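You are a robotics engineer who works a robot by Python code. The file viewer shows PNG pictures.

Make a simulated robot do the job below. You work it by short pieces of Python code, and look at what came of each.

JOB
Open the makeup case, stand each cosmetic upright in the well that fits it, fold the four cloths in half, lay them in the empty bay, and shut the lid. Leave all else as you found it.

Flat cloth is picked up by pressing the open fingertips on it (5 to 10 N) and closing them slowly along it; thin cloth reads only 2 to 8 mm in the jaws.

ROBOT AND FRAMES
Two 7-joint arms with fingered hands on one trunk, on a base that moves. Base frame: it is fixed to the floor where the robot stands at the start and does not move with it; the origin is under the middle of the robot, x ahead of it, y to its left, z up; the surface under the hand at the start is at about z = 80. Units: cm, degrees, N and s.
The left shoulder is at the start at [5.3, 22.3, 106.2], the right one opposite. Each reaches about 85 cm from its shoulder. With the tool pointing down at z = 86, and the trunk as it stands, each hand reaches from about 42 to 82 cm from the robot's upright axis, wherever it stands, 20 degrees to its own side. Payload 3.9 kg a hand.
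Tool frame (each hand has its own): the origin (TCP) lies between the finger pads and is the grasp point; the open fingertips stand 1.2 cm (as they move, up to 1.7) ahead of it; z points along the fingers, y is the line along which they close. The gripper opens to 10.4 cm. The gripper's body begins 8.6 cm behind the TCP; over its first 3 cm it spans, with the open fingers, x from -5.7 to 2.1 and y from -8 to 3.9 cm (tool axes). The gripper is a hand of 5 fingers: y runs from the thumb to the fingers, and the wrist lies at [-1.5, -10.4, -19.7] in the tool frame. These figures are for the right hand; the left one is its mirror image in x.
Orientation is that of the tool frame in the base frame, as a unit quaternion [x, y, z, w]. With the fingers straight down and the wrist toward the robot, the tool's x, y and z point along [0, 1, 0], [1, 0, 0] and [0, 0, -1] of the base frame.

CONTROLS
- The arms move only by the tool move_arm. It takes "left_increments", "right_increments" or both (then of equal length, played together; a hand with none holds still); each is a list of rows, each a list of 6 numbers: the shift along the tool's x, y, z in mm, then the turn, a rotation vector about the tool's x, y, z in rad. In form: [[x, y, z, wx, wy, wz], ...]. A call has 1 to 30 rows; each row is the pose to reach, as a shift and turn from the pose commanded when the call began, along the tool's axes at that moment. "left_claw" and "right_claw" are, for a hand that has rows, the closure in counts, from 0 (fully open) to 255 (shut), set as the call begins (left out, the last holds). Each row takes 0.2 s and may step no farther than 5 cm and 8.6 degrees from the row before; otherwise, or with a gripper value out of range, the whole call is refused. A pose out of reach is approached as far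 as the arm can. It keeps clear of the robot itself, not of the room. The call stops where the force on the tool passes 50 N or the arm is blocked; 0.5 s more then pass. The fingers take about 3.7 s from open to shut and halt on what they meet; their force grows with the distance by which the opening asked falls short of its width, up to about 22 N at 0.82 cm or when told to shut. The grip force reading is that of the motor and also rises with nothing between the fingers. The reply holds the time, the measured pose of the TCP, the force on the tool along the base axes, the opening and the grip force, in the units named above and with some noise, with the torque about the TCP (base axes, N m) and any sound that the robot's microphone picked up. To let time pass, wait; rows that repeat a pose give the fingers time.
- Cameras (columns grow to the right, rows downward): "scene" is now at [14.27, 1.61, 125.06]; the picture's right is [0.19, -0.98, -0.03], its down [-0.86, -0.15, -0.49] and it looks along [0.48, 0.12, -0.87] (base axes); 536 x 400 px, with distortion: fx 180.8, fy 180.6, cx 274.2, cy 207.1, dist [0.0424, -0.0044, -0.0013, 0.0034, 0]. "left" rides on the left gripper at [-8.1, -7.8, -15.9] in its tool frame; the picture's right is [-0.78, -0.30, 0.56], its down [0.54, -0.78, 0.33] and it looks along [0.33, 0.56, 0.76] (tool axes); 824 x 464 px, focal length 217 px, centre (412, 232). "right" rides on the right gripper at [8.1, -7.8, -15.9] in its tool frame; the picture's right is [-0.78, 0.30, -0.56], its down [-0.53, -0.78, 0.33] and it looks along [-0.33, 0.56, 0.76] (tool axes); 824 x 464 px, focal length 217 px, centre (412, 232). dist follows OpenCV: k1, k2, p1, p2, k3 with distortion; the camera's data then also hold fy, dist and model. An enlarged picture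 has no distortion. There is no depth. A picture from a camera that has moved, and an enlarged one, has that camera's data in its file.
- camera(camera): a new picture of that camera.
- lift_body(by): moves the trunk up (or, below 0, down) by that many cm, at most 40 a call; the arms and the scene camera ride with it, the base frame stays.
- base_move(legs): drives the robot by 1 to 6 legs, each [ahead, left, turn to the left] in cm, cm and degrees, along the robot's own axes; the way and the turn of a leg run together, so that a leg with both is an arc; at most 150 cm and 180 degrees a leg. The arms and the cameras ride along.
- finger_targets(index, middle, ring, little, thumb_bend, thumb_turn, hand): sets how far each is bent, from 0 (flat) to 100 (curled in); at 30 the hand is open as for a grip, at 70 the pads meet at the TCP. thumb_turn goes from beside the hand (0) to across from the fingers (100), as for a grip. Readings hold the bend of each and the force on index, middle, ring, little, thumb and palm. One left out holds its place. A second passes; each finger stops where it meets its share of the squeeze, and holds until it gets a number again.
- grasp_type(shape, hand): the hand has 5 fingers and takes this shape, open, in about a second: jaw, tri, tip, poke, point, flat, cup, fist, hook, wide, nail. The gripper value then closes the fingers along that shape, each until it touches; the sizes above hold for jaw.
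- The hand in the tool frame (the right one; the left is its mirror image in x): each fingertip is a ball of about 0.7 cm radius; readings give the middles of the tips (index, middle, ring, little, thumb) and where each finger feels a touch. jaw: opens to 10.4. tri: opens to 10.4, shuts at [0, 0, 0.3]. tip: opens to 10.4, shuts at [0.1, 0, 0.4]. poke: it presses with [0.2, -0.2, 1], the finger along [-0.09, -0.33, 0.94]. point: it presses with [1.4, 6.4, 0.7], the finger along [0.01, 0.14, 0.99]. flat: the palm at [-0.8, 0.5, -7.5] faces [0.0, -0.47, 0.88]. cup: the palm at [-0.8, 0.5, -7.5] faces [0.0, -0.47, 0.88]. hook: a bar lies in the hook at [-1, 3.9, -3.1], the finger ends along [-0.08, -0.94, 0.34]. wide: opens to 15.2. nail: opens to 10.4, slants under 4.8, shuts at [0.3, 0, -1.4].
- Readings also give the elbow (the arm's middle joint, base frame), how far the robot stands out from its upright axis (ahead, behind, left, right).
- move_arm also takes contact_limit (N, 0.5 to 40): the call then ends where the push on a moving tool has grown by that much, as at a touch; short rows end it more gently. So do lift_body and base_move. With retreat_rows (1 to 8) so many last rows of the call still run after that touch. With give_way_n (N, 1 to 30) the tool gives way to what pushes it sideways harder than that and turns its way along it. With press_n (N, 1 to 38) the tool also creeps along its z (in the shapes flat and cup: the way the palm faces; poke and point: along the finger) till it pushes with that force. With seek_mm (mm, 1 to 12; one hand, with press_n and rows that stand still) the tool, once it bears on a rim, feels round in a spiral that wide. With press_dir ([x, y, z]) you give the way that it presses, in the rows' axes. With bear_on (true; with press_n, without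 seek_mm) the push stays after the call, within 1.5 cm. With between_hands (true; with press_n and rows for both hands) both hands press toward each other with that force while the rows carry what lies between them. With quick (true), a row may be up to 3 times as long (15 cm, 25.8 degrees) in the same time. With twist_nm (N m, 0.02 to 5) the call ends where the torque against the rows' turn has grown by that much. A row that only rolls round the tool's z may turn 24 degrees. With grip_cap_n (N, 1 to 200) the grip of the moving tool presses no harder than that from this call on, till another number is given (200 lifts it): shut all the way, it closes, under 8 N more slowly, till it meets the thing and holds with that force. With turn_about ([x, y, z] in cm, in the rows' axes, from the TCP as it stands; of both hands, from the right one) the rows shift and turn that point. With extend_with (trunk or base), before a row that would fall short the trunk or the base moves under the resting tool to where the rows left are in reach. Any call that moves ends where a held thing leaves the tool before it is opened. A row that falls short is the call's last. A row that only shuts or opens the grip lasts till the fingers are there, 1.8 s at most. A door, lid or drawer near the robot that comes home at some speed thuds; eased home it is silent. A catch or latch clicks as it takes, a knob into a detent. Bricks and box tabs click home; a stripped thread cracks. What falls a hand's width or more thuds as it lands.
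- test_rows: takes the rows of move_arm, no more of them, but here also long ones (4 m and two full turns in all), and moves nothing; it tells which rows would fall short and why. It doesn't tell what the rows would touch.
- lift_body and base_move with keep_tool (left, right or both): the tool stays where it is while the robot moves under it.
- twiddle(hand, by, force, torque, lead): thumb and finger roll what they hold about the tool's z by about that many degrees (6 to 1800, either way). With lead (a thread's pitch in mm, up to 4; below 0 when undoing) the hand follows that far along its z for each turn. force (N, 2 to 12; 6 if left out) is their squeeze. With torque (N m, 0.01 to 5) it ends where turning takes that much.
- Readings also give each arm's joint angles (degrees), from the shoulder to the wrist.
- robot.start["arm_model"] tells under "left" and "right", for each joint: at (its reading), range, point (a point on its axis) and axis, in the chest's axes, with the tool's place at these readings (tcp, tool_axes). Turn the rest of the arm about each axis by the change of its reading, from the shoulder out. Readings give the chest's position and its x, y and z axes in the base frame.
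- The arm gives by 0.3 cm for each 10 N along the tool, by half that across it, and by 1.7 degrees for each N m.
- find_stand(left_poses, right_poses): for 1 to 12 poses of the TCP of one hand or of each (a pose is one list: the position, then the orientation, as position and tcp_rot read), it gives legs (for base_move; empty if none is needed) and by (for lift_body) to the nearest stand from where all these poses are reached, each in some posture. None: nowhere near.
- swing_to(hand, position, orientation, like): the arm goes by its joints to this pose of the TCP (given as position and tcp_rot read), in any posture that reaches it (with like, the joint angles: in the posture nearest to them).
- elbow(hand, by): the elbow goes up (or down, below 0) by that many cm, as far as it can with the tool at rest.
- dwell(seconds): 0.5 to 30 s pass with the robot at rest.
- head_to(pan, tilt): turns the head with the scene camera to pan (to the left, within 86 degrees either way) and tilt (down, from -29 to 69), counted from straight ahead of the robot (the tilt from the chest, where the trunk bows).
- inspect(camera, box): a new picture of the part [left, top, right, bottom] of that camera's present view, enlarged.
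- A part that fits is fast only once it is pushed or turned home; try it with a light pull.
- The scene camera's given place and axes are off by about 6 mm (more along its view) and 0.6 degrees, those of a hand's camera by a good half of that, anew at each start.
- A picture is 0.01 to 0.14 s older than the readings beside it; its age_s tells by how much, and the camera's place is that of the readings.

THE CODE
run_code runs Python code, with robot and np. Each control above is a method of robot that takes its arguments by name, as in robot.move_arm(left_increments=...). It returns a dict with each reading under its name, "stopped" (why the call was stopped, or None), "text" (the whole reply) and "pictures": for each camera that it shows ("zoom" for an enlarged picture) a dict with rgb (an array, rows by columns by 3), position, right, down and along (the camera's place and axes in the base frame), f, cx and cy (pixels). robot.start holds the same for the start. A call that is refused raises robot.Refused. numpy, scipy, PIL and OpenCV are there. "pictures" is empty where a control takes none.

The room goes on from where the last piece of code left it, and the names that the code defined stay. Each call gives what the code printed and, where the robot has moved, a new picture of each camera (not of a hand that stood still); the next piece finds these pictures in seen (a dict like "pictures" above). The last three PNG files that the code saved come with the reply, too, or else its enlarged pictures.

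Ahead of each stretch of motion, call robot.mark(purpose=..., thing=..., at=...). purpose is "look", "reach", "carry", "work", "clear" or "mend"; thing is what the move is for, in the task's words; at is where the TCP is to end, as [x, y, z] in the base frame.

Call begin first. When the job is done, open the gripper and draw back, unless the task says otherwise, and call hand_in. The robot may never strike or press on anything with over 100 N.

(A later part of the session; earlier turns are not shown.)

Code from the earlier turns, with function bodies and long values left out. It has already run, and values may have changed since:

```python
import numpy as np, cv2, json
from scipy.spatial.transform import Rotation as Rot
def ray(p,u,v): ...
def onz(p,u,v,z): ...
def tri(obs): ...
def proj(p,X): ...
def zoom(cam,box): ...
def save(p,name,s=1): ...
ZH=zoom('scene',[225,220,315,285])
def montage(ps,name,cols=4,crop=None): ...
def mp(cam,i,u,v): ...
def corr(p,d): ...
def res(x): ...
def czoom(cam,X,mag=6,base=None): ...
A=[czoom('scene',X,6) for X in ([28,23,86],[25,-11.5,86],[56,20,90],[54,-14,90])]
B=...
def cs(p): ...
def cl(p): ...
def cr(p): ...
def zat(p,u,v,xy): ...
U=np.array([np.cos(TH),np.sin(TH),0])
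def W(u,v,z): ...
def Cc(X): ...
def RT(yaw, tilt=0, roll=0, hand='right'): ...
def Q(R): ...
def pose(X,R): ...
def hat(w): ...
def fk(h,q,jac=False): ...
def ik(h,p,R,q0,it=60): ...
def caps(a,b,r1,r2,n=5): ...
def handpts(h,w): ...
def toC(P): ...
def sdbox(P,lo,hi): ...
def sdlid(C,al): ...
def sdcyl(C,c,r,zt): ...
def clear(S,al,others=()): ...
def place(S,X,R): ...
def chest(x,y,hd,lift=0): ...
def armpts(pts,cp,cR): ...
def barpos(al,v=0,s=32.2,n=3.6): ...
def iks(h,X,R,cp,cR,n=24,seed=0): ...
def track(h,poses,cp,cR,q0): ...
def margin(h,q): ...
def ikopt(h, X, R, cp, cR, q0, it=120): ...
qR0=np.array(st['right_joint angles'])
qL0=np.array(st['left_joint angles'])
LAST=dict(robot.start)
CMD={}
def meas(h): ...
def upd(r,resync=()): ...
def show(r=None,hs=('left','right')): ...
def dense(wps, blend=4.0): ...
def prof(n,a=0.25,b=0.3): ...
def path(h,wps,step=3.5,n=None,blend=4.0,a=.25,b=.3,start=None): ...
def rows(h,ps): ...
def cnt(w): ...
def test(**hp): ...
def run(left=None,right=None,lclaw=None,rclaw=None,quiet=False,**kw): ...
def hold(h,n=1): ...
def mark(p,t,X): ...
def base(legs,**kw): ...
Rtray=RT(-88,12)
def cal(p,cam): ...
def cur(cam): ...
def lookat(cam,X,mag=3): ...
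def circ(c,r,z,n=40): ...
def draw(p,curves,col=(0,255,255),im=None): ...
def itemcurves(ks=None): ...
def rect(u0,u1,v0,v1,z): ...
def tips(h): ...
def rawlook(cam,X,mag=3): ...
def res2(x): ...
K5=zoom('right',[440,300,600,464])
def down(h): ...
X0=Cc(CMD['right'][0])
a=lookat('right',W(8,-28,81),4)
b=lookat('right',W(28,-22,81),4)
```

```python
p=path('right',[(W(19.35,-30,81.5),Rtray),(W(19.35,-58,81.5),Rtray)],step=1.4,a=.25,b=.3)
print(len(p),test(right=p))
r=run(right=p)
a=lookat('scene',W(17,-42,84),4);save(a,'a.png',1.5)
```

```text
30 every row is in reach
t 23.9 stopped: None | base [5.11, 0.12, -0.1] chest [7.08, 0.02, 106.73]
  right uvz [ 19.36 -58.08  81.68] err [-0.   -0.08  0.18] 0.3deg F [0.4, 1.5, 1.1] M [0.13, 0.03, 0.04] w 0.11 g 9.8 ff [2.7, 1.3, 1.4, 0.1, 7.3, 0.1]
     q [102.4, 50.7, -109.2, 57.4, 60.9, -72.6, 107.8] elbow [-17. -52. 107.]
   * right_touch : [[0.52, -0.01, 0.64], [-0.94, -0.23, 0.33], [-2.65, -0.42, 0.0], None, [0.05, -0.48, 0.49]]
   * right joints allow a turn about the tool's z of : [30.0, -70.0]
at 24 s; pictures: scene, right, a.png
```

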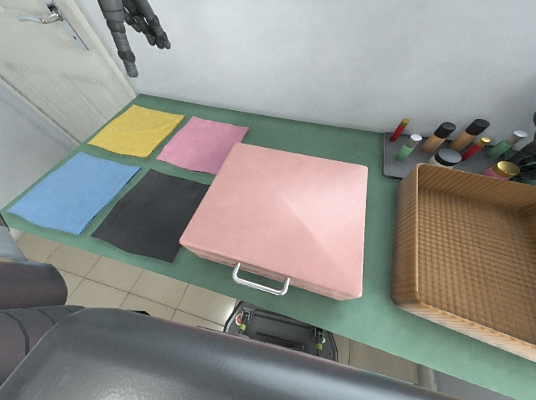

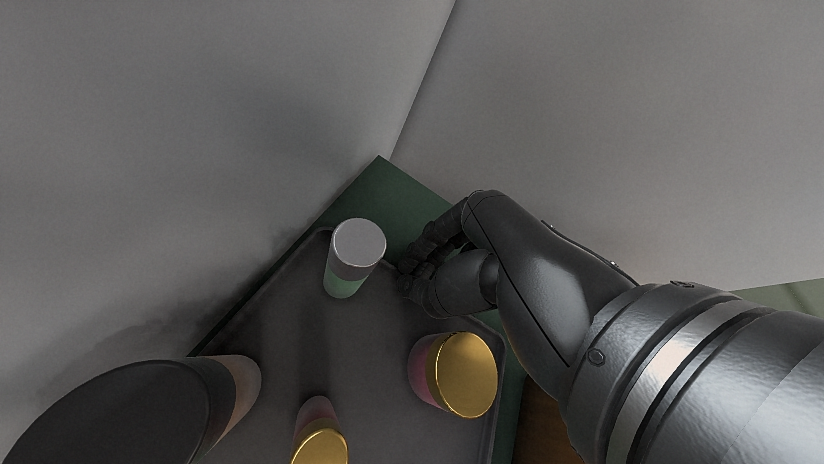

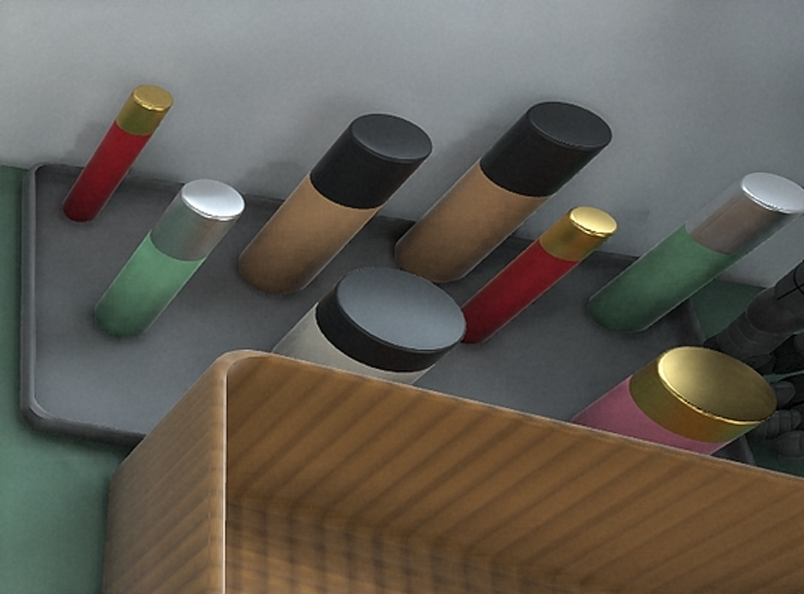

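```python
Rg=RT(-65,22)
Xw=W(13,-52,99)
mark('clear','tray of cosmetics',Xw)
r=run(right=hold('right',1),rclaw=cnt(1.8),quiet=True)
p=path('right',[(W(19.3,-58.2,93),Rtray),(Xw,Rg)],step=2.8,blend=2.5)
r=run(right=p)
ZT=80.15;ZH_=84.55;LD=29.7;LW=17.25;LH=6.4
print('FL seam',Cc(zat(cs(A[0]),276,227,W(-29.07,17.11,0))),'FR seam',Cc(zat(cs(A[1]),787-536,228,W(-28.95,-17.18,0))))
print('hinge',[Cc(onz(cr(K5),a,b-464,84.6)) for a,b in [(377,585),(367,692)]], 'back bottom',[Cc(onz(cr(K5),a,b-464,ZT)) for a,b in [(328,530),(250,925)]])
for zz in (88,88.3,88.6):
    print(zz,'bar',Cc(onz(cs(ZH),130,200,zz)),Cc(onz(cs(ZH),340,260,zz)), 'R cam bar',Cc(onz(cr(B[2]),0,810-464,zz)),Cc(onz(cr(B[2]),430,915-464,zz)),'roots',Cc(onz(cs(ZH),127,106,zz)),Cc(onz(cs(ZH),398,182,zz)))
def standT(stand):
    x,y,hd=LAST['robot x, y, heading'];Ra=Rot.from_euler('z',hd,degrees=True).as_matrix();Rb=Rot.from_euler('z',stand[2],degrees=True).as_matrix()
    Rm=Ra@Rb.T;return Rm,np.array([x,y,0])-Rm@np.array([stand[0],stand[1],0])
def vtest(h,wps,stand,lift=0):
    Rm,t=standT(stand);ps=[(Rm@X+t-[0,0,lift],Rm@R) for X,R in wps]
    return robot.test_rows(**{h+'_increments':rows(h,ps)})['text'].split('\n')[0][:330]
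UH=0.7
def barpos(al,v=0,s=32.6,n=3.75):
    a=np.radians(al);return W(UH-s*np.cos(a)+n*np.sin(a),v,ZH_+s*np.sin(a)+n*np.cos(a))
for stand in ((-10,0,0),(-15,0,0),(-20,0,0),(-10,-10,0),(-15,-10,0)):
  for lift in (0,10):
    for yaw,roll in ((-5,45),(-20,45)):
        R=RT(yaw,0,roll,'left');wp=[(barpos(0,-1.5)+[-4,0,14],R)]+[(barpos(a,-1.5),R) for a in (0,25,50,75,100,110)]
        print(stand,lift,yaw,vtest('left',wp,stand,lift)[:200])
```

```text
t 28.9 stopped: None | base [5.11, 0.12, -0.1] chest [7.03, -0.04, 106.68]
  right uvz [ 12.99 -51.93  99.15] err [-0.01  0.08  0.15] 0.4deg F [0.5, -0.3, 0.4] M [0.05, 0.09, 0.0] w 1.82 g 0.0 ff [0.1, 0.0, 0.0, 0.1, 0.1, 0.1]
     q [125.4, 71.3, -104.4, 93.4, 62.0, -78.7, 94.7] elbow [-27. -59. 111.]
   * right joints allow a turn about the tool's z of : [100.0, -150.0]
FL seam [-29.02  17.08  84.56] FR seam [-28.95 -17.18  84.7 ]
hinge [array([  1.04, -13.16,  84.6 ]), array([ 0.76, -9.04, 84.6 ])] back bottom [array([  0.73, -16.26,  80.15]), array([ 0.61, -0.59, 80.15])]
88 bar [-32.17   3.85  88.  ] [-32.14  -3.67  88.  ] R cam bar [-32.23   3.4   88.  ] [-32.13  -3.69  88.  ] roots [-28.98   5.16  88.  ] [-29.02  -4.92  88.  ]
88.3 bar [-32.23   3.77  88.3 ] [-32.2   -3.69  88.3 ] R cam bar [-32.12   3.31  88.3 ] [-32.02  -3.72  88.3 ] roots [-29.07   5.07  88.3 ] [-29.11  -4.92  88.3 ]
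88.6 bar [-32.3   3.7  88.6] [-32.27  -3.7   88.6 ] R cam bar [-32.01   3.23  88.6 ] [-31.91  -3.74  88.6 ] roots [-29.16   4.99  88.6 ] [-29.2   -4.93  88.6 ]
(-10, 0, 0) 0 -5 left hand would fall short: row 1, 2, 3, 4 (row 1: joint 4 at its end (1 is at the shoulder); short by 20.5 cm and 24.0 degrees; another posture of the arm reaches the last pose; with extend_with the 
(-10, 0, 0) 0 -20 left hand would fall short: row 1, 2, 3, 4 (row 1: joint 4 at its end (1 is at the shoulder); short by 19.9 cm and 26.0 degrees; another posture of the arm reaches the last pose; with extend_with the 
(-10, 0, 0) 10 -5 left hand would fall short: row 1, 2, 3, 4 (row 1: joint 4 at its end (1 is at the shoulder); short by 24.1 cm and 26.0 degrees; another posture of the arm reaches the last pose; with extend_with the 
(-10, 0, 0) 10 -20 left hand would fall short: row 1, 2, 3, 4 (row 1: joint 4 at its end (1 is at the shoulder); short by 23.6 cm and 28.0 degrees; another posture of the arm reaches the last pose; with extend_with the 
(-15, 0, 0) 0 -5 left hand would fall short: row 1, 2, 3, 4 (row 1: joint 4 at its end (1 is at the shoulder); short by 16.8 cm and 22.0 degrees; another posture of the arm reaches the last pose; with extend_with the 
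(-15, 0, 0) 0 -20 left hand would fall short: row 1, 2, 3, 4 (row 1: joint 4 at its end (1 is at the shoulder); short by 16.5 cm and 22.0 degrees; another posture of the arm reaches the last pose; with extend_with the 
(-15, 0, 0) 10 -5 left hand would fall short: row 1, 2, 3, 4 (row 1: joint 4 at its end (1 is at the shoulder); short by 20.8 cm and 25.0 degrees; another posture of the arm reaches the last pose; with extend_with the 
(-15, 0, 0) 10 -20 left hand would fall short: row 1, 2, 3, 4 (row 1: joint 4 at its end (1 is at the shoulder); short by 20.3 cm and 26.0 degrees; another posture of the arm reaches the last pose; with extend_with the 
(-20, 0, 0) 0 -5 left hand would fall short: row 1, 2, 3, 7 (row 1: joint 4 at its end (1 is at the shoulder); short by 13.1 cm and 18.0 degrees; no clear posture reaches the last pose from here; it does with the base
(-20, 0, 0) 0 -20 left hand would fall short: row 1, 2, 3, 7 (row 1: joint 4 at its end (1 is at the shoulder); short by 12.8 cm and 19.0 degrees; no clear posture reaches the last pose from here; it does with the base
(-20, 0, 0) 10 -5 left hand would fall short: row 1, 2, 3, 7 (row 1: joint 4 at its end (1 is at the shoulder); short by 17.2 cm and 22.0 degrees; the last pose is in reach with the trunk moved by -10.0 cm; with extend
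(-20, 0, 0) 10 -20 left hand would fall short: row 1, 2, 3, 7 (row 1: joint 4 at its end (1 is at the shoulder); short by 16.7 cm and 22.0 degrees; the last pose is in reach with the trunk moved by -10.0 cm; with extend
(-10, -10, 0) 0 -5 left hand would fall short: row 1, 2, 3, 4 (row 1: joint 4 at its end (1 is at the shoulder); short by 16.3 cm and 23.0 degrees; another posture of the arm reaches the last pose; with extend_with the 
(-10, -10, 0) 0 -20 left hand would fall short: row 1, 2, 3, 4 (row 1: joint 4 at its end (1 is at the shoulder); short by 15.5 cm and 24.0 degrees; another posture of the arm reaches the last pose; with extend_with the 
(-10, -10, 0) 10 -5 left hand would fall short: row 1, 2, 3, 4, 5 (row 1: joint 4 at its end (1 is at the shoulder); short by 19.8 cm and 25.0 degrees; another posture of the arm reaches the last pose; with extend_with t
(-10, -10, 0) 10 -20 left hand would fall short: row 1, 2, 3, 4 (row 1: joint 4 at its end (1 is at the shoulder); short by 19.0 cm and 27.0 degrees; another posture of the arm reaches the last pose; with extend_with the 
(-15, -10, 0) 0 -5 left hand would fall short: row 1, 2, 3, 4 (row 1: joint 4 at its end (1 is at the shoulder); short by 13.0 cm and 21.0 degrees; another posture of the arm reaches the last pose; with extend_with the 
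(-15, -10, 0) 0 -20 left hand would fall short: row 1, 2, 3, 4 (row 1: joint 4 at its end (1 is at the shoulder); short by 12.2 cm and 21.0 degrees; another posture of the arm reaches the last pose; with extend_with the 
(-15, -10, 0) 10 -5 left hand would fall short: row 1, 2, 3, 4 (row 1: joint 4 at its end (1 is at the shoulder); short by 16.6 cm and 23.0 degrees; another posture of the arm reaches the last pose; with extend_with the 
(-15, -10, 0) 10 -20 left hand would fall short: row 1, 2, 3, 4 (row 1: joint 4 at its end (1 is at the shoulder); short by 15.7 cm and 24.0 degrees; another posture of the arm reaches the last pose; with extend_with the
at 29 s; pictures: scene, right
```

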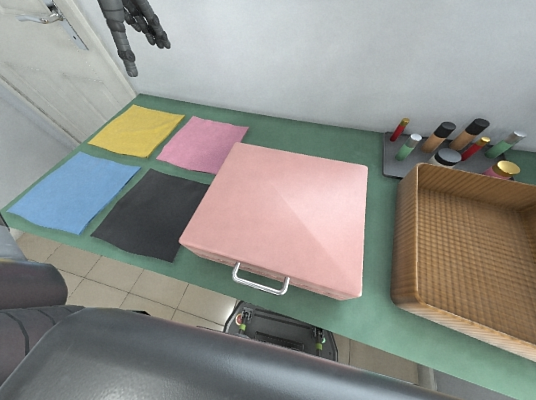

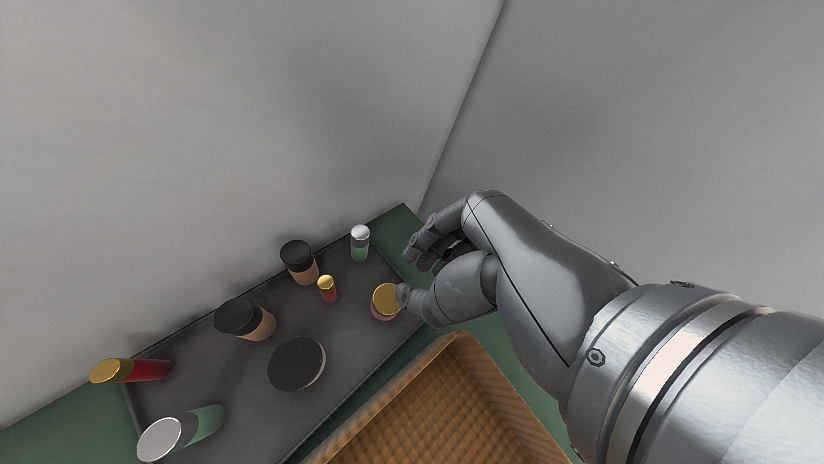

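```python
def torso_d(P,stand,lift):
    # distance of points to a rough box model of trunk, in the robot's axes
    Rz=Rot.from_euler('z',stand[2],degrees=True).as_matrix();L=(P-[stand[0],stand[1],0])@Rz
    return np.minimum(sdbox(L,[-12,-14,92+lift],[11,14,116+lift]),np.minimum(sdbox(L,[-20,-12,60],[6,12,95+lift]),sdbox(L,[-2,-9,116+lift],[17,9,138+lift])))
def evalpath(h,wp,stand,lift,q0,it0=100):
    cp,cR=chest(*stand,lift);q=q0;ms=[];es=[];ds=[];qs=[];els=[]
    for i,(X,R) in enumerate(wp):
        q,e,pts=ikopt(h,X,R,cp,cR,q,it0 if i==0 else 35);P=pts@cR.T+cp
        S=np.vstack([caps(P[5],P[3],4.5,5,6),caps(X,P[5],2,4.5,4)])
        ms.append(margin(h,q));es.append(e);ds.append((torso_d(S[:,:3],stand,lift)-S[:,3]).min());qs.append(q);els.append(P[3])
    return min(ms),max(es),min(ds),qs,els
import itertools,time
out=[];t0=time.time()
for h in ('left','right'):
  for x,y,hd,lift in itertools.product((-10,-16,-22),(-10,0,10),(0,15),(0,10,19)):
    R=RT(-5,0,45,h);wp=[(barpos(a,-1.5 if h=='left' else 1.5),R) for a in (0,25,50,75,105)]
    m,e,d,qs,els=evalpath(h,wp,(x,y,hd),lift,qL0 if h=='left' else qR0,60)
    if e<0.3 and d>0: out.append((round(min(m,d*3),1),h,x,y,hd,lift,round(m),round(d,1),qs[0].round(0),qs[-1].round(0)))
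out.sort(key=lambda a:-a[0])
for o in out[:20]:print(o)
print(time.time()-t0)
```

```text
(np.float64(15.6), 'right', -16, 10, 0, 19, 16, np.float64(6.3), array([ 33.,  21., -93., 112., -59., -98.,  91.]), array([ 84.,   4., -62.,  49.,  -9., -46.,  69.]))
(np.float64(13.3), 'right', -22, 10, 15, 19, 13, np.float64(8.8), array([ 29.,  31., -80., 114., -56., -99.,  94.]), array([ 77.,  16., -39.,  49., -16., -43.,  57.]))
(np.float64(9.1), 'left', -16, 0, 0, 19, 9, np.float64(5.2), array([ 12.,  29., -69., 119., -68., -67.,  85.]), array([ 85.,   2., -65.,  46.,  -3., -37.,  66.]))
(np.float64(5.3), 'left', -22, -10, 0, 19, 5, np.float64(13.1), array([ 21.,  47., -68., 119., -58., -62.,  98.]), array([ 94.,  -4., -63.,   7.,  21.,  -9.,  42.]))
(np.float64(5.0), 'right', -22, 10, 15, 10, 5, np.float64(8.7), array([  40.,   32.,  -83.,  129.,  -49., -110.,   83.]), array([ 86.,  16., -37.,  49.,  -8., -48.,  47.]))
(np.float64(4.8), 'left', -10, 0, 15, 19, 10, np.float64(1.6), array([ 13.,  26., -79., 118., -70., -61.,  81.]), array([ 91., -12., -81.,  45.,   3., -38.,  76.]))
(np.float64(4.2), 'right', -16, 10, 15, 19, 4, np.float64(4.9), array([  31.,   29.,  -92.,  118.,  -60., -111.,   95.]), array([ 67.,  20., -34.,  73., -16., -56.,  52.]))
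(np.float64(3.5), 'left', -16, -10, 15, 19, 3, np.float64(9.9), array([ 23.,  39., -74., 119., -60., -54.,  91.]), array([ 94., -20., -75.,   7.,  24.,  -9.,  49.]))
(np.float64(2.4), 'left', -16, -10, 15, 10, 2, np.float64(8.3), array([ 30.,  41., -73., 134., -44., -62.,  76.]), array([103., -19., -75.,   7.,  51., -15.,  27.]))
(np.float64(2.2), 'left', -22, -10, 0, 10, 2, np.float64(10.5), array([ 28.,  51., -66., 134., -44., -68.,  85.]), array([102.,  -4., -64.,   7.,  43., -15.,  22.]))
(np.float64(2.0), 'left', -10, -10, 15, 19, 2, np.float64(5.1), array([ 15.,  44., -76., 124., -69., -57.,  93.]), array([ 85.,   2., -71.,  57.,   5., -35.,  64.]))
(np.float64(2.0), 'left', -16, -10, 0, 19, 2, np.float64(7.7), array([ 13.,  49., -69., 124., -66., -66.,  98.]), array([ 81.,  15., -57.,  57.,   4., -35.,  55.]))
(np.float64(2.0), 'right', -22, 0, 15, 19, 2, np.float64(12.0), array([  49.,   13.,  -99.,  101.,  -39., -113.,  102.]), array([ 87.,   3., -54.,  28., -19., -42.,  72.]))
5.809229612350464
at 29 s; pictures: none, as the robot has not moved
```

```python
PR1=seen['right'];ZR1=zoom('right',[80,210,440,413]);ZR1b=zoom('right',[80,300,370,464]);ZS1=zoom('scene',[380,100,536,215])
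mark('reach','makeup case handle',barpos(0,-1.5))
r=robot.lift_body(by=19);upd(r,('left','right'));show(r);print(r['chest axes'],r['trunk travel left (down, up)'],r['stands out'])
```

```text
t 31.8 stopped: None | base [5.11, 0.12, -0.1] chest [2.7, -0.05, 126.02]
  left uvz [  0.2   31.17 127.19] err [0. 0. 0.] 0.0deg F [-0.3, 0.0, 0.2] M [0.0, -0.02, 0.0] w 10.37 g 0.0 ff [0.0, 0.0, 0.0, 0.0, 0.1, 0.1]
     q [82.7, 49.0, -36.4, 89.9, 61.4, -105.0, 23.8] elbow [-29.  40. 125.]
  right uvz [ 12.99 -51.95 118.08] err [0. 0. 0.] 0.0deg F [0.1, -0.1, 0.2] M [0.01, 0.03, -0.01] w 1.82 g 0.1 ff [0.1, 0.0, 0.1, 0.0, 0.0, 0.0]
     q [77.6, 61.1, -53.0, 83.3, 45.7, -88.6, 83.2] elbow [-26. -56. 124.]
[[1.0, 0.0001, -0.0032], [-0.0001, 1.0, 0.0004], [0.0032, -0.0004, 1.0]] [-37.5, 1.6] [60.0, 31.0, 54.0, 57.0]
at 32 s; pictures: scene, right, left, 151_zoom.png, 152_zoom.png, 153_zoom.png
```

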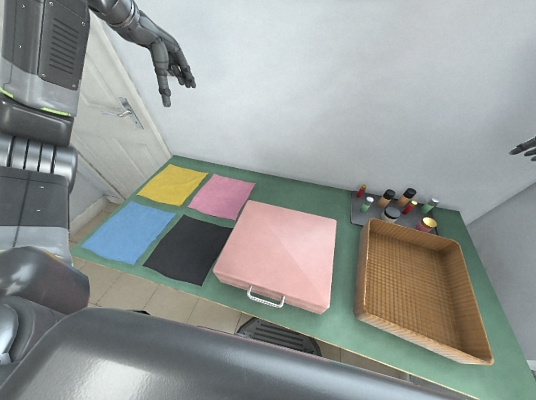

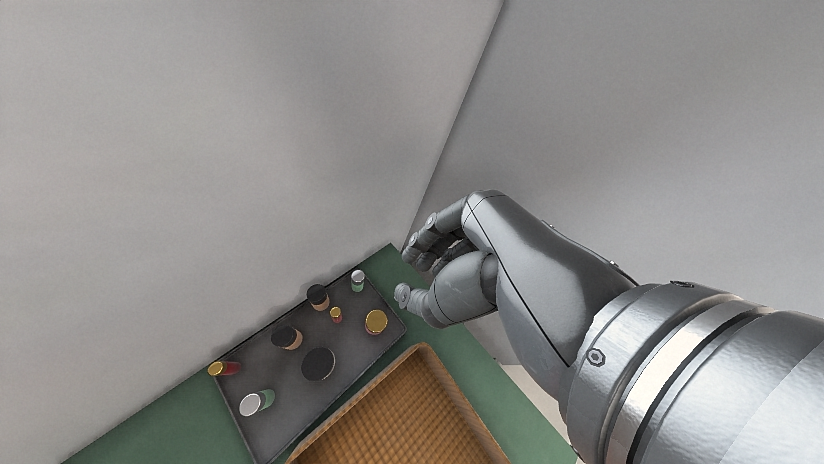

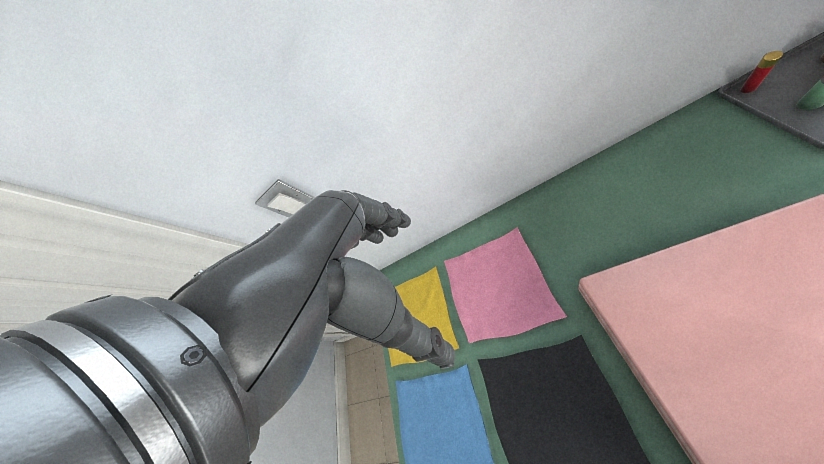

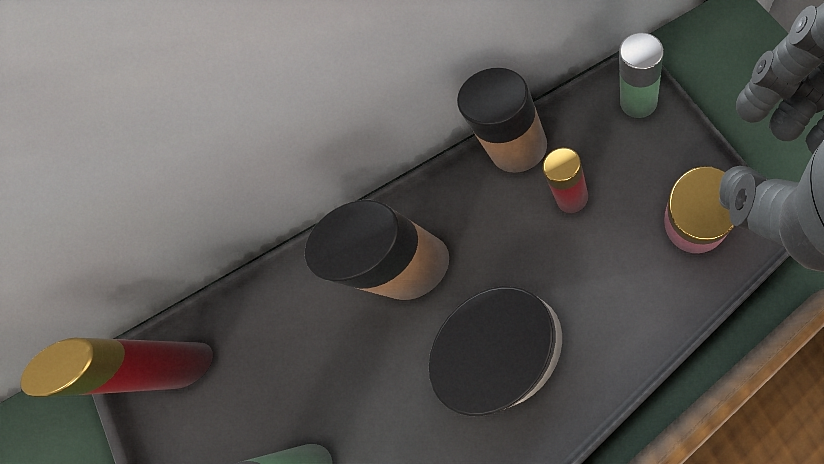

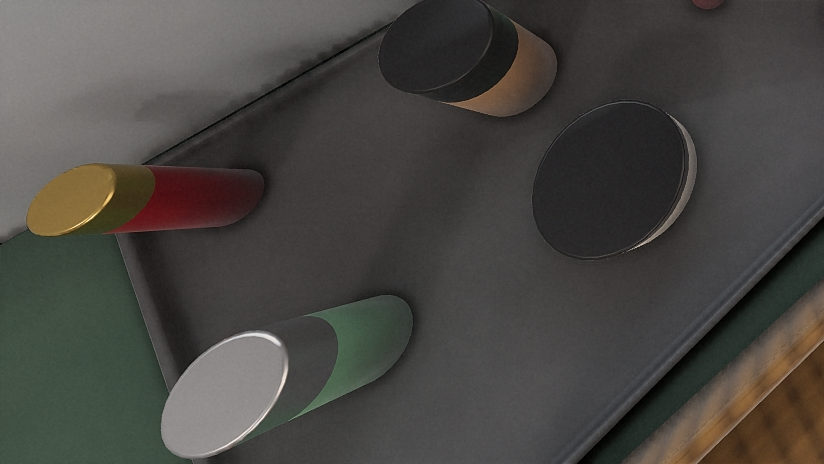

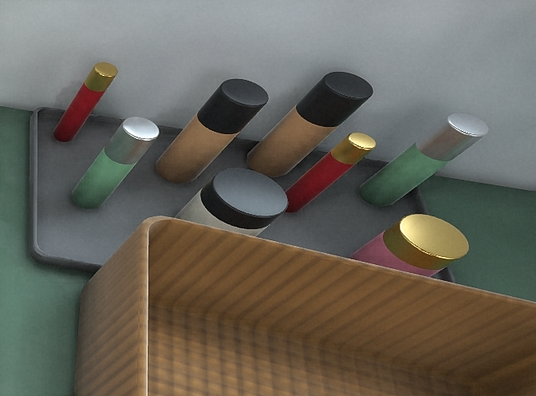

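```python
def chest(x,y,hd,lift=0):
    Rz=Rot.from_euler('z',hd,degrees=True).as_matrix()
    return np.array([x,y,0])+Rz@np.array([1.8-0.222*lift,0.0,106.75+lift*1.014]),Rz@Rot.from_euler('y',8.8-0.453*lift,degrees=True).as_matrix()
for x in (-8,-11,-14):
  for y in (0,-5,5):
    for yaw,roll in ((-5,45),(-5,38)):
        R=RT(yaw,0,roll,'left');wp=[(W(-25,6,110),RT(yaw,0,15,'left')),(barpos(0,-1.5)+[-4,0,6],R)]+[(barpos(a,-1.5),R) for a in (0,15,30,50,75,100,110)]
        m,e,d,qs,els=evalpath('left',wp,(x,y,0),19,np.array(LAST['left_joint angles']))
        print(x,y,roll,round(m),round(e,1),round(d,1),vtest('left',wp,(x,y,0))[:150])
```

```text
-8 0 45 2 1.9 -4.9 left hand would fall short: row 1, 2, 3, 4, 5, 6 (row 1: joint 4 at its end (1 is at the shoulder); short by 0.9 cm and 1.0 degrees; another posture o
-8 0 38 2 1.9 -4.0 left hand would fall short: row 1, 2, 3, 4, 5 (row 1: joint 4 at its end (1 is at the shoulder); short by 0.9 cm and 1.0 degrees; another posture of t
-8 -5 45 2 3.7 -3.4 left hand would fall short: row 1, 2, 3, 4, 5, 6 (row 1: joint 4 at its end (1 is at the shoulder); short by 2.4 cm and 1.0 degrees; another posture o
-8 -5 38 2 3.7 -3.4 left hand would fall short: row 1, 2, 3, 4, 5, 6 (row 1: joint 4 at its end (1 is at the shoulder); short by 2.4 cm and 1.0 degrees; another posture o
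-8 5 45 2 0.0 -4.9 left hand would fall short: row 2 (row 2: joint 4 at its end (1 is at the shoulder); short by 17.6 cm and 26.0 degrees; another posture of the arm rea
-8 5 38 2 0.4 -4.0 left hand would fall short: row 2, 3, 4 (row 2: joint 4 at its end (1 is at the shoulder); short by 16.6 cm and 19.0 degrees; another posture of the a
-11 0 45 5 0.0 -1.9 left hand would fall short: row 2, 3 (row 2: joint 4 at its end (1 is at the shoulder); short by 17.2 cm and 25.0 degrees; another posture of the arm 
-11 0 38 5 0.0 -1.0 left hand would fall short: row 2, 3 (row 2: joint 4 at its end (1 is at the shoulder); short by 16.6 cm and 19.0 degrees; another posture of the arm 
-11 -5 45 3 0.0 -1.7 left hand would fall short: row 2, 3, 4, 5, 6 (row 2: joint 4 at its end (1 is at the shoulder); short by 19.0 cm and 28.0 degrees; another posture of
-11 -5 38 2 0.0 -0.8 left hand would fall short: row 2, 3, 4, 5 (row 2: joint 4 at its end (1 is at the shoulder); short by 18.7 cm and 20.0 degrees; another posture of th
-11 5 45 7 0.0 -1.9 every row is in reach
-11 5 38 2 0.6 -1.0 left hand would fall short: row 9 (row 9: the arm is stretched; short by 0.5 cm and 0.0 degrees; the last pose is in reach with the trunk moved by -5.
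-14 0 45 8 7.0 1.1 left hand would fall short: row 9 (row 9: the arm is stretched; short by 0.9 cm and 0.0 degrees; the last pose is in reach with the trunk moved by -10
-14 0 38 2 1.7 2.0 left hand would fall short: row 9 (row 9: the arm is stretched; short by 1.8 cm and 0.0 degrees; the last pose is in reach with the trunk moved by -15
-14 -5 45 8 0.0 1.2 left hand would fall short: row 2 (row 2: joint 4 at its end (1 is at the shoulder); short by 14.5 cm and 21.0 degrees; another posture of the arm rea
-14 -5 38 5 0.5 2.1 left hand would fall short: row 2, 9 (row 2: joint 4 at its end (1 is at the shoulder); short by 13.5 cm and 15.0 degrees; the last pose is in reach w
-14 5 45 9 3.0 1.1 left hand would fall short: row 9 (row 9: the arm is stretched; short by 2.7 cm and 0.0 degrees; the last pose is in reach with the trunk moved by -20
-14 5 38 6 6.6 2.0 left hand would fall short: row 9 (row 9: the arm is stretched; short by 3.6 cm and 0.0 degrees; no clear posture reaches the last pose from here; it
at 32 s; pictures: scene
```

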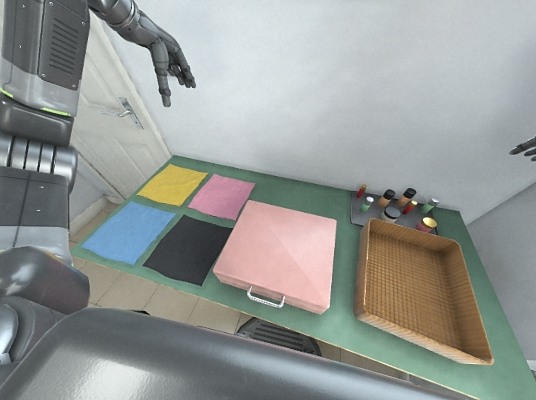

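```python
def vpath(h,wps,stand,**kw):
    Rm,t=standT(stand);X,R=CMD[h];s0=(Rm.T@(X-t),Rm.T@R)
    return path(h,wps,start=s0,**kw)
def sub(ps,n=30): return ps if len(ps)<=n else [ps[int(round(i))] for i in np.linspace(0,len(ps)-1,n)]
Rl=RT(-5,0,45,'left')
def lidR(a): return RT(-5,0,45+max(0,a-70)*0.25,'left')
for stand in ((-13,0,0),(-13,3,0),(-12,3,0),(-14,2,0)):
    ap=vpath('left',[(W(-22,10,102),RT(-10,0,35,'left')),(barpos(0,-1.5)+[-3,0,6],Rl),(barpos(0,-1.5),Rl)],stand,n=16)
    wp=ap+[(barpos(a,-1.5),lidR(a)) for a in (8,16,24,32,40,50,60,70,80,90,100,110)]
    m,e,d,qs,els=evalpath('left',wp,stand,19,np.array(LAST['left_joint angles']))
    print(stand,round(m),round(e,1),round(d,1),qs[15].round(0),Cc(els[15]),vtest('left',wp,stand)[:190])
```

```text
(-13, 0, 0) 8 0.0 -0.0 [ -2.  27. -62. 116. -69. -60.  84.] [-68.84  25.95  95.98] every row is in reach
(-13, 3, 0) 5 0.7 -0.4 [ -1.  22. -64. 113. -70. -62.  82.] [-68.2   26.35  94.96] left hand would fall short: row 28 (row 28: the arm is stretched; short by 0.5 cm and 0.0 degrees; the last pose is in reach with the trunk moved by -5.0 cm; with extend_with the robot looks
(-12, 3, 0) 9 0.0 -1.3 [ -2.  22. -64. 114. -72. -62.  82.] [-68.01  26.46  94.99] every row is in reach
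(-14, 2, 0) 9 1.3 0.6 [  0.  23. -63. 114. -68. -61.  82.] [-68.63  26.1   95.25] left hand would fall short: row 28 (row 28: the arm is stretched; short by 1.2 cm and 1.0 degrees; the last pose is in reach with the trunk moved by -10.0 cm; with extend_with the robot look
at 32 s; pictures: scene
```

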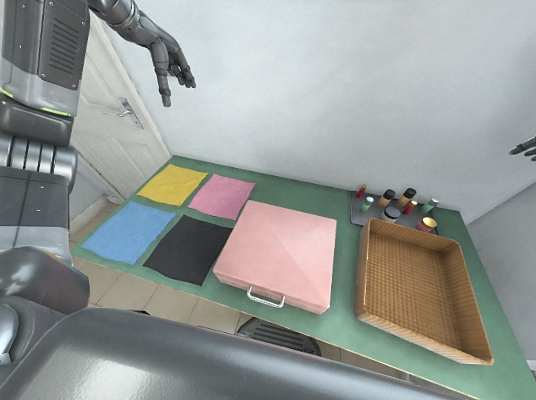

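```python
r=base([[-18.1,0,0]])
Xg=barpos(0,-1.5)+0.8*Rl[:,2]-0.15*Rl[:,1];Xp=Xg-5.5*Rl[:,2]
p=path('left',[(W(-22,10,103),RT(-10,0,35,'left')),(Xp+[0,0,3],Rl),(Xp,Rl)],step=3.6)
t=test(left=p+[(Xg,Rl)]);print(len(p),t)
if t.startswith('every'):
    r=run(left=p,lclaw=cnt(2.2));print(toC(tips('left')))
    HL=rawlook('left',barpos(0,0),2.2);HS=rawlook('scene',barpos(0,0),5)
    cv=[np.array([barpos(0,-4),barpos(0,4)])]+list(tips('left'))
    save(draw(cl(HL),cv),'a.png');save(draw(cs(HS),cv),'b.png')
```

```text
t 34.0 stopped: None | base [-12.37, -0.32, -0.2] chest [-15.35, -0.05, 126.02]
  left uvz [-17.68  29.59 127.17] err [0. 0. 0.] 0.0deg F [0.3, 0.1, 0.1] M [-0.03, 0.04, -0.01] w 10.37 g 0.0 ff [0.0, 0.1, 0.2, 0.0, 0.1, 0.0]
     q [83.0, 48.7, -36.6, 89.3, 61.4, -105.2, 23.5] elbow [-47.  39. 125.]
  right uvz [ -4.92 -53.57 118.1 ] err [0. 0. 0.] 0.0deg F [0.2, -0.3, 0.3] M [0.04, 0.05, 0.02] w 1.82 g 0.1 ff [0.0, 0.0, 0.0, 0.1, 0.0, 0.1]
     q [77.7, 61.0, -53.1, 83.0, 45.7, -88.5, 83.0] elbow [-44. -58. 124.]
20 every row is in reach
t 38.5 stopped: None | base [-12.35, -0.32, -0.2] chest [-15.5, -0.19, 126.09]
  left uvz [-35.4   -1.61  91.6 ] err [-0.08 -0.1   0.08] 0.1deg F [-0.2, 0.1, 0.3] M [-0.03, 0.04, -0.02] w 2.17 g 0.1 ff [0.0, 0.0, 0.0, 0.0, 0.1, 0.0]
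     q [-2.5, 29.7, -67.2, 125.1, -69.9, -67.5, 79.8] elbow [-69.  28.  97.]
   * left joints allow a turn about the tool's z of : [300.0, -20.0]
[[-33.77  -2.2   92.66]
 [-33.88  -0.52  92.55]
 [-34.07   1.11  92.97]
 [-34.78   2.67  93.88]
 [-36.53  -1.58  90.05]]
at 39 s; pictures: scene, right, left, a.png, b.png
```

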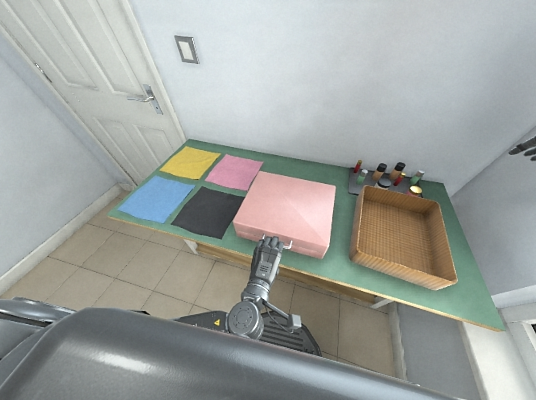

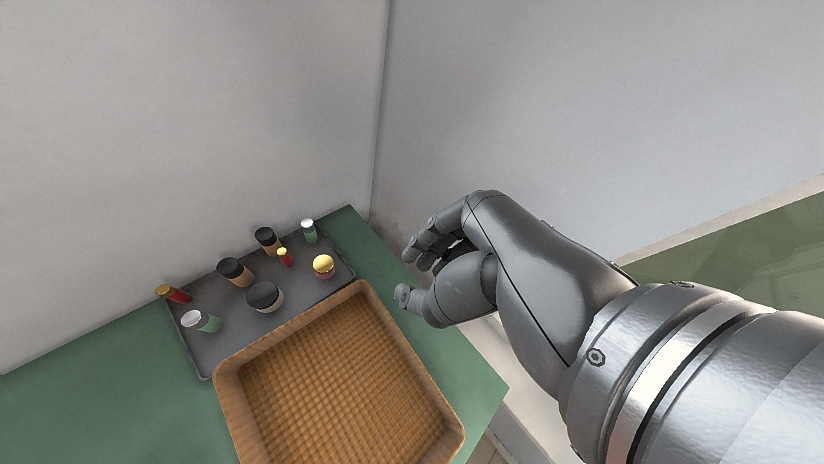

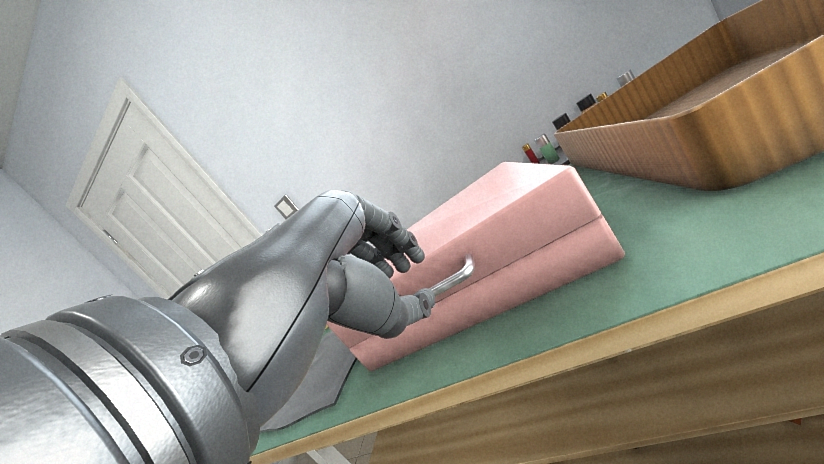

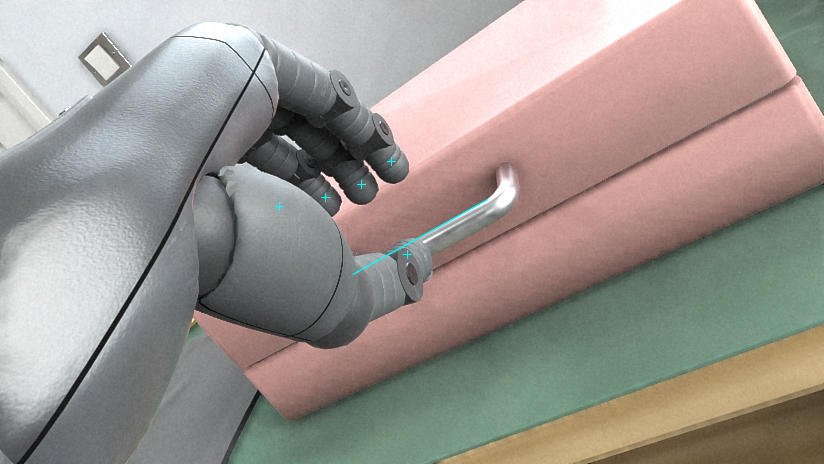

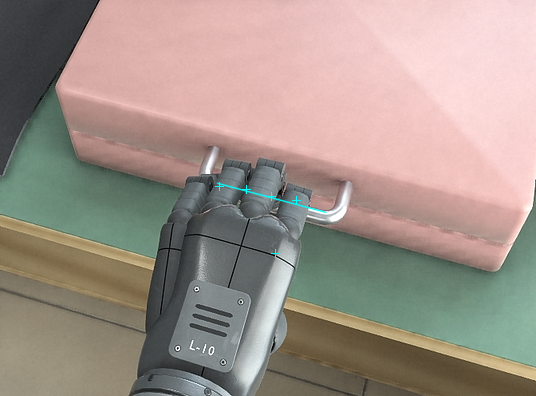

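```python
def onu(p,u,v,uu):
    o,d=ray(p,u,v);t=(uu-Cc(o)[0])/(d@U);return o+t*d
for uu in (-32.0,-32.2): print([Cc(onu(cl(HL),a,b,uu)) for a,b in [(440,241),(485,214)]],Cc(onu(cs(HS),318,216,uu)))
print('root',Cc(tri([(cl(HL),505,168),(cs(HS),346,182),(cs(ZH),398,182)])[0]),'seam R',Cc(onu(cl(HL),797,77,-29.0)),'seam mid',Cc(onu(cl(HL),520,216,-29.05)),'bottom',Cc(onu(cl(HL),520,314,-29.05)))
```

```text
[array([-32.  ,  -0.95,  87.66]), array([-32.  ,  -3.5 ,  87.77])] [-32.    -3.52  87.57]
[array([-32.2 ,  -1.03,  87.76]), array([-32.2 ,  -3.57,  87.87])] [-32.2   -3.54  87.98]
root [-29.03  -4.87  87.97] seam R [-29.   -17.17  85.02] seam mid [-29.05  -4.02  85.33] bottom [-29.05  -0.73  80.19]
at 39 s; pictures: none, as the robot has not moved
```

```python
UH=1.0;ZH_=85.05;LH=5.7
def barpos(al,v=0,s=33.15,n=2.8):
    a=np.radians(al);return W(UH-s*np.cos(a)+n*np.sin(a),v,ZH_+s*np.sin(a)+n*np.cos(a))
Xg=barpos(0,-1.5)+0.9*Rl[:,2]-0.1*Rl[:,1]
p=path('left',[(Xg-3.0*Rl[:,2],Rl),(Xg,Rl)],n=12,blend=1.5,a=.1,b=.2)
r=run(left=p,contact_limit=4)
print(toC(tips('left')))
if not r['stopped']:
    r=run(left=hold('left',1),lclaw=255,grip_cap_n=10);print(toC(tips('left')))
HL2=rawlook('left',barpos(0,0),3);save(HL2,'a.png')
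```

```text
t 42.1 stopped: None | base [-12.35, -0.32, -0.2] chest [-15.47, -0.19, 126.09]
  left uvz [-31.66  -1.48  87.24] err [-0.08  0.03  0.1 ] 0.2deg F [0.0, 0.0, 0.1] M [-0.02, 0.01, -0.01] w 2.17 g 0.0 ff [0.0, 0.0, 0.0, 0.1, 0.0, 0.0]
     q [0.8, 27.6, -64.9, 114.1, -69.6, -62.4, 87.1] elbow [-67.  27.  96.]
   * left joints allow a turn about the tool's z of : [300.0, -50.0]
[[-30.03  -2.06  88.3 ]
 [-30.14  -0.38  88.19]
 [-30.33   1.25  88.6 ]
 [-31.05   2.81  89.52]
 [-32.78  -1.45  85.69]]
t 43.5 stopped: None | base [-12.35, -0.32, -0.2] chest [-15.41, -0.19, 126.09]
  left uvz [-31.52  -1.45  87.29] err [0.06 0.04 0.15] 0.2deg F [3.8, -0.2, 1.8] M [0.0, 0.03, -0.01] w 0.0 g 10.5 ff [4.7, 0.8, 0.4, 1.0, 2.6, 0.1]
     q [0.9, 27.6, -64.8, 114.2, -69.4, -62.4, 86.9] elbow [-67.  27.  96.]
   * left_mean force : [1.23, -0.03, 1.04]
   * left_touch : [[-0.74, 0.77, -0.57], [1.08, 0.49, -0.32], [2.78, 0.61, -0.4], [4.27, 0.75, -0.99], [-0.04, -0.16, -0.5]]
   * right_mean force : [0.01, -0.16, -0.1]
   * left joints allow a turn about the tool's z of : [300.0, -50.0]
[[-30.62  -2.23  87.51]
 [-30.89  -0.35  87.37]
 [-30.82   1.32  87.95]
 [-31.48   2.88  88.9 ]
 [-31.83  -1.49  86.75]]
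at 43 s; pictures: scene, left, a.png
```

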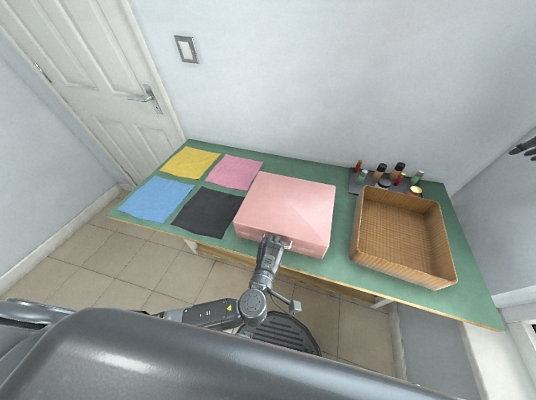

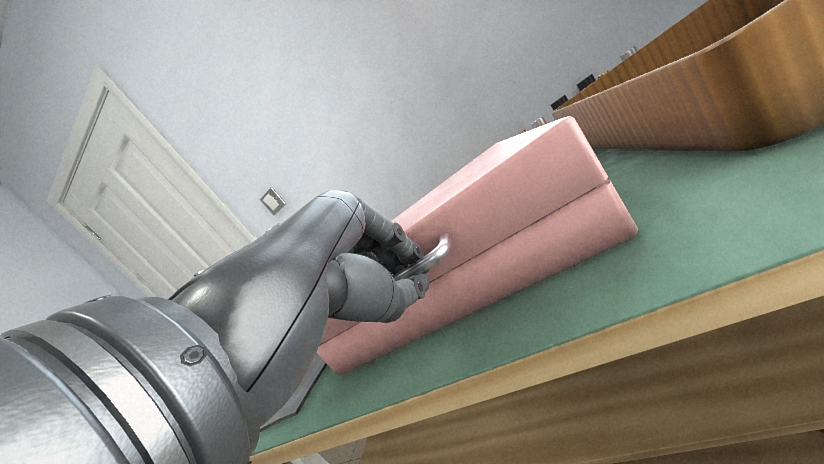

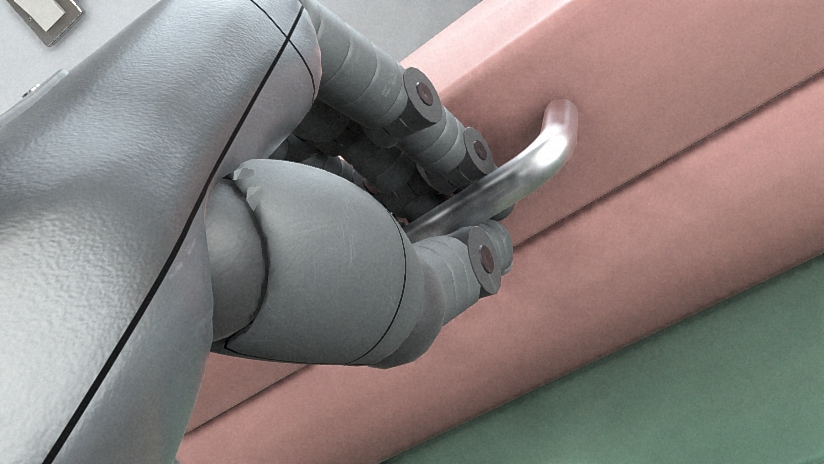

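```python
off=Rl.T@(CMD['left'][0]-barpos(0,-1.5));print(off)
def lidpose(a): R=lidR(a);return (barpos(a,-1.5)+R@off,R)
mark('work','makeup case lid',lidpose(95)[0])
r=run(left=[lidpose(15*t) for t in prof(10,.4,.3)],contact_limit=18)
a=lookat('scene',W(-15,0,88),3);save(a,'a.png')
```

```text
[-0.  -0.1  0.9]
t 47.6 stopped: None | base [-12.35, -0.32, -0.2] chest [-15.34, -0.19, 126.04]
  left uvz [-29.65  -1.44  95.45] err [ 0.09  0.05 -0.18] 0.3deg F [3.7, 0.2, -3.9] M [-0.03, 0.02, -0.09] w 0.0 g 10.1 ff [7.2, 1.3, 1.0, 1.3, 7.3, 0.1]
     q [6.0, 27.1, -62.4, 127.1, -56.3, -67.5, 70.3] elbow [-65.  27.  96.]
   * left_touch : [[-0.73, 0.66, -0.48], [1.14, 0.39, -0.33], [2.75, 0.44, -0.44], [4.25, 0.55, -1.0], [-0.11, -0.19, -0.52]]
   * left joints allow a turn about the tool's z of : [260.0, -40.0]
at 48 s; pictures: scene, left, a.png
```

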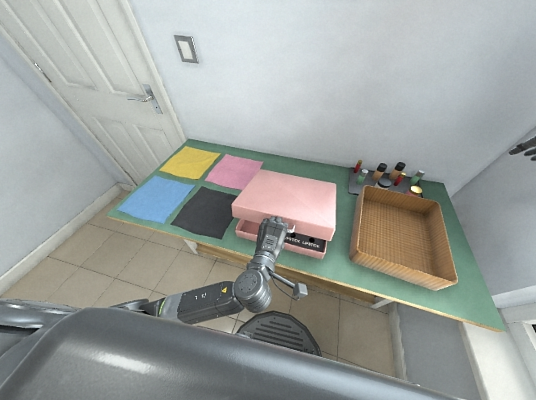

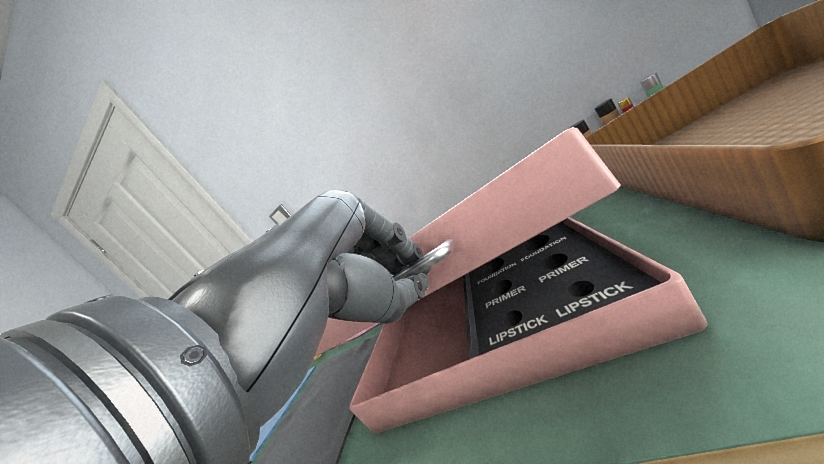

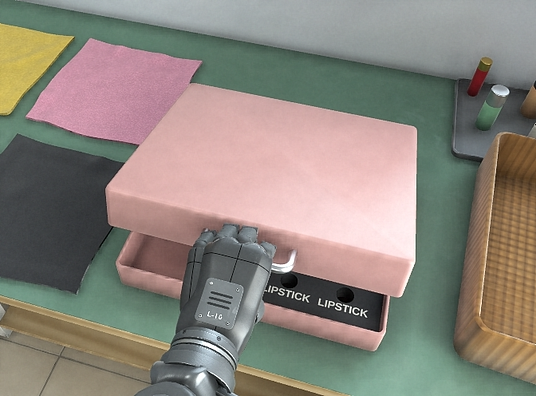

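```python
PL15=seen['left']
p=[lidpose(15+68*t) for t in prof(20,.25,.35)];print(test(left=p))
r=run(left=p)
a=lookat('scene',W(-12,0,95),2.5);save(a,'a.png',1.5)
```

```text
every row is in reach
t 52.8 stopped: None | base [-12.35, -0.32, -0.2] chest [-15.14, -0.27, 126.03]
  left uvz [  0.19  -1.5  117.74] err [-0.15  0.01  0.12] 0.4deg F [0.7, -1.5, -4.8] M [0.02, 0.02, -0.06] w 0.0 g 10.1 ff [5.9, 0.1, 0.0, 1.6, 9.5, 0.1]
     q [55.1, 9.0, -43.9, 89.8, -12.4, -58.6, 48.1] elbow [-40.  19. 109.]
   * left_touch : [[-0.52, 0.19, -0.3], None, None, [4.35, 0.5, -1.15], [-0.12, -0.35, -0.45]]
   * left joints allow a turn about the tool's z of : [180.0, -70.0]
at 53 s; pictures: scene, left, a.png
```

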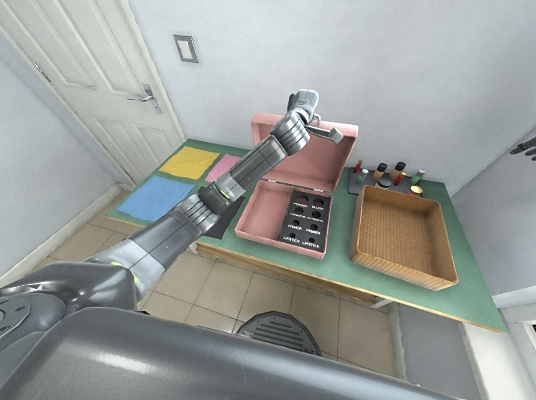

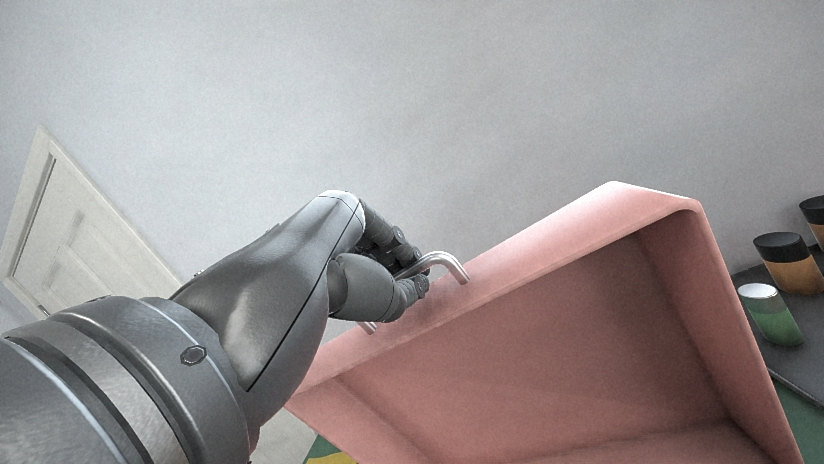

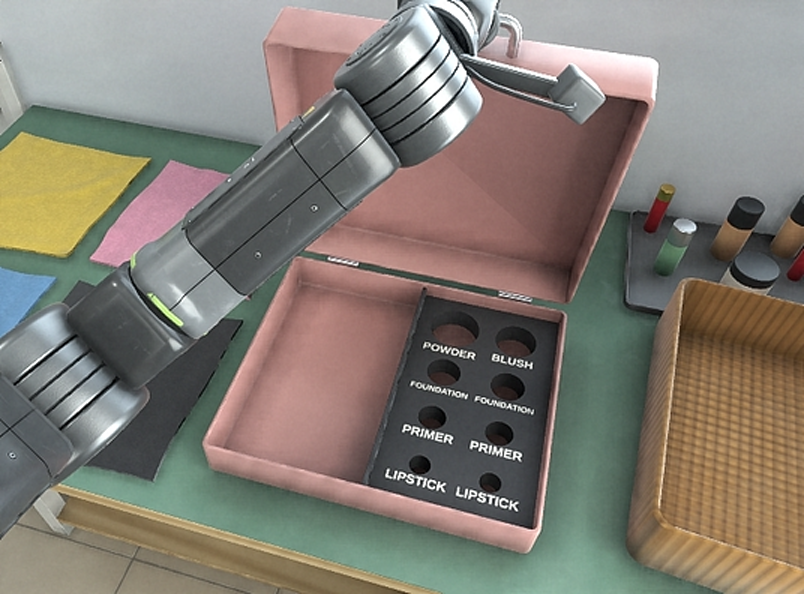

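```python
def lidpose(a,ds=0): R=lidR(a);return (barpos(a,-1.5,33.15+ds)+R@off,R)
p=[lidpose(83+27*t,-0.25*min(1,t*4)) for t in np.linspace(0,1,28)[1:]];print(test(left=p))
r=run(left=p,contact_limit=4)
def lidang():
    X,R=meas('left');c=Cc(X-R@off);return np.degrees(np.arctan2(c[2]-ZH_,-(c[0]-UH))-np.arctan2(2.8,33.15))
print(lidang())
a=lookat('scene',W(-12,0,95),2.5);save(a,'a.png',1.5)
```

```text
every row is in reach
t 55.2 stopped: stopped in row 8 (left hand): the force on the tool changed by as much as was asked; the commanded pose now lies on the row's line, as far along as the tool got | base [-12.35, -0.32, -0.2] chest [-15.23, -0.24, 126.05]
  left uvz [  3.93  -1.47 117.62] err [0. 0. 0.] 0.0deg F [1.2, -0.4, 0.6] M [0.06, 0.06, -0.05] w 0.0 g 9.7 ff [1.4, 0.0, 0.0, 2.4, 7.6, 0.0]
     q [58.0, 6.7, -44.3, 79.3, -15.2, -50.9, 50.9] elbow [-39.  18. 110.]
   * left_touch : [[-0.82, 0.58, -1.1], None, None, [4.3, 0.63, -1.14], [-0.1, -0.19, -0.31]]
   * left joints allow a turn about the tool's z of : [60.0, -70.0]
   * stopped in row 8 (left hand) : the force on the tool changed by as much as was asked; the commanded pose now lies on the row's line, as far along as the tool got
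89.14670290736763
at 55 s; pictures: scene, left, a.png
```

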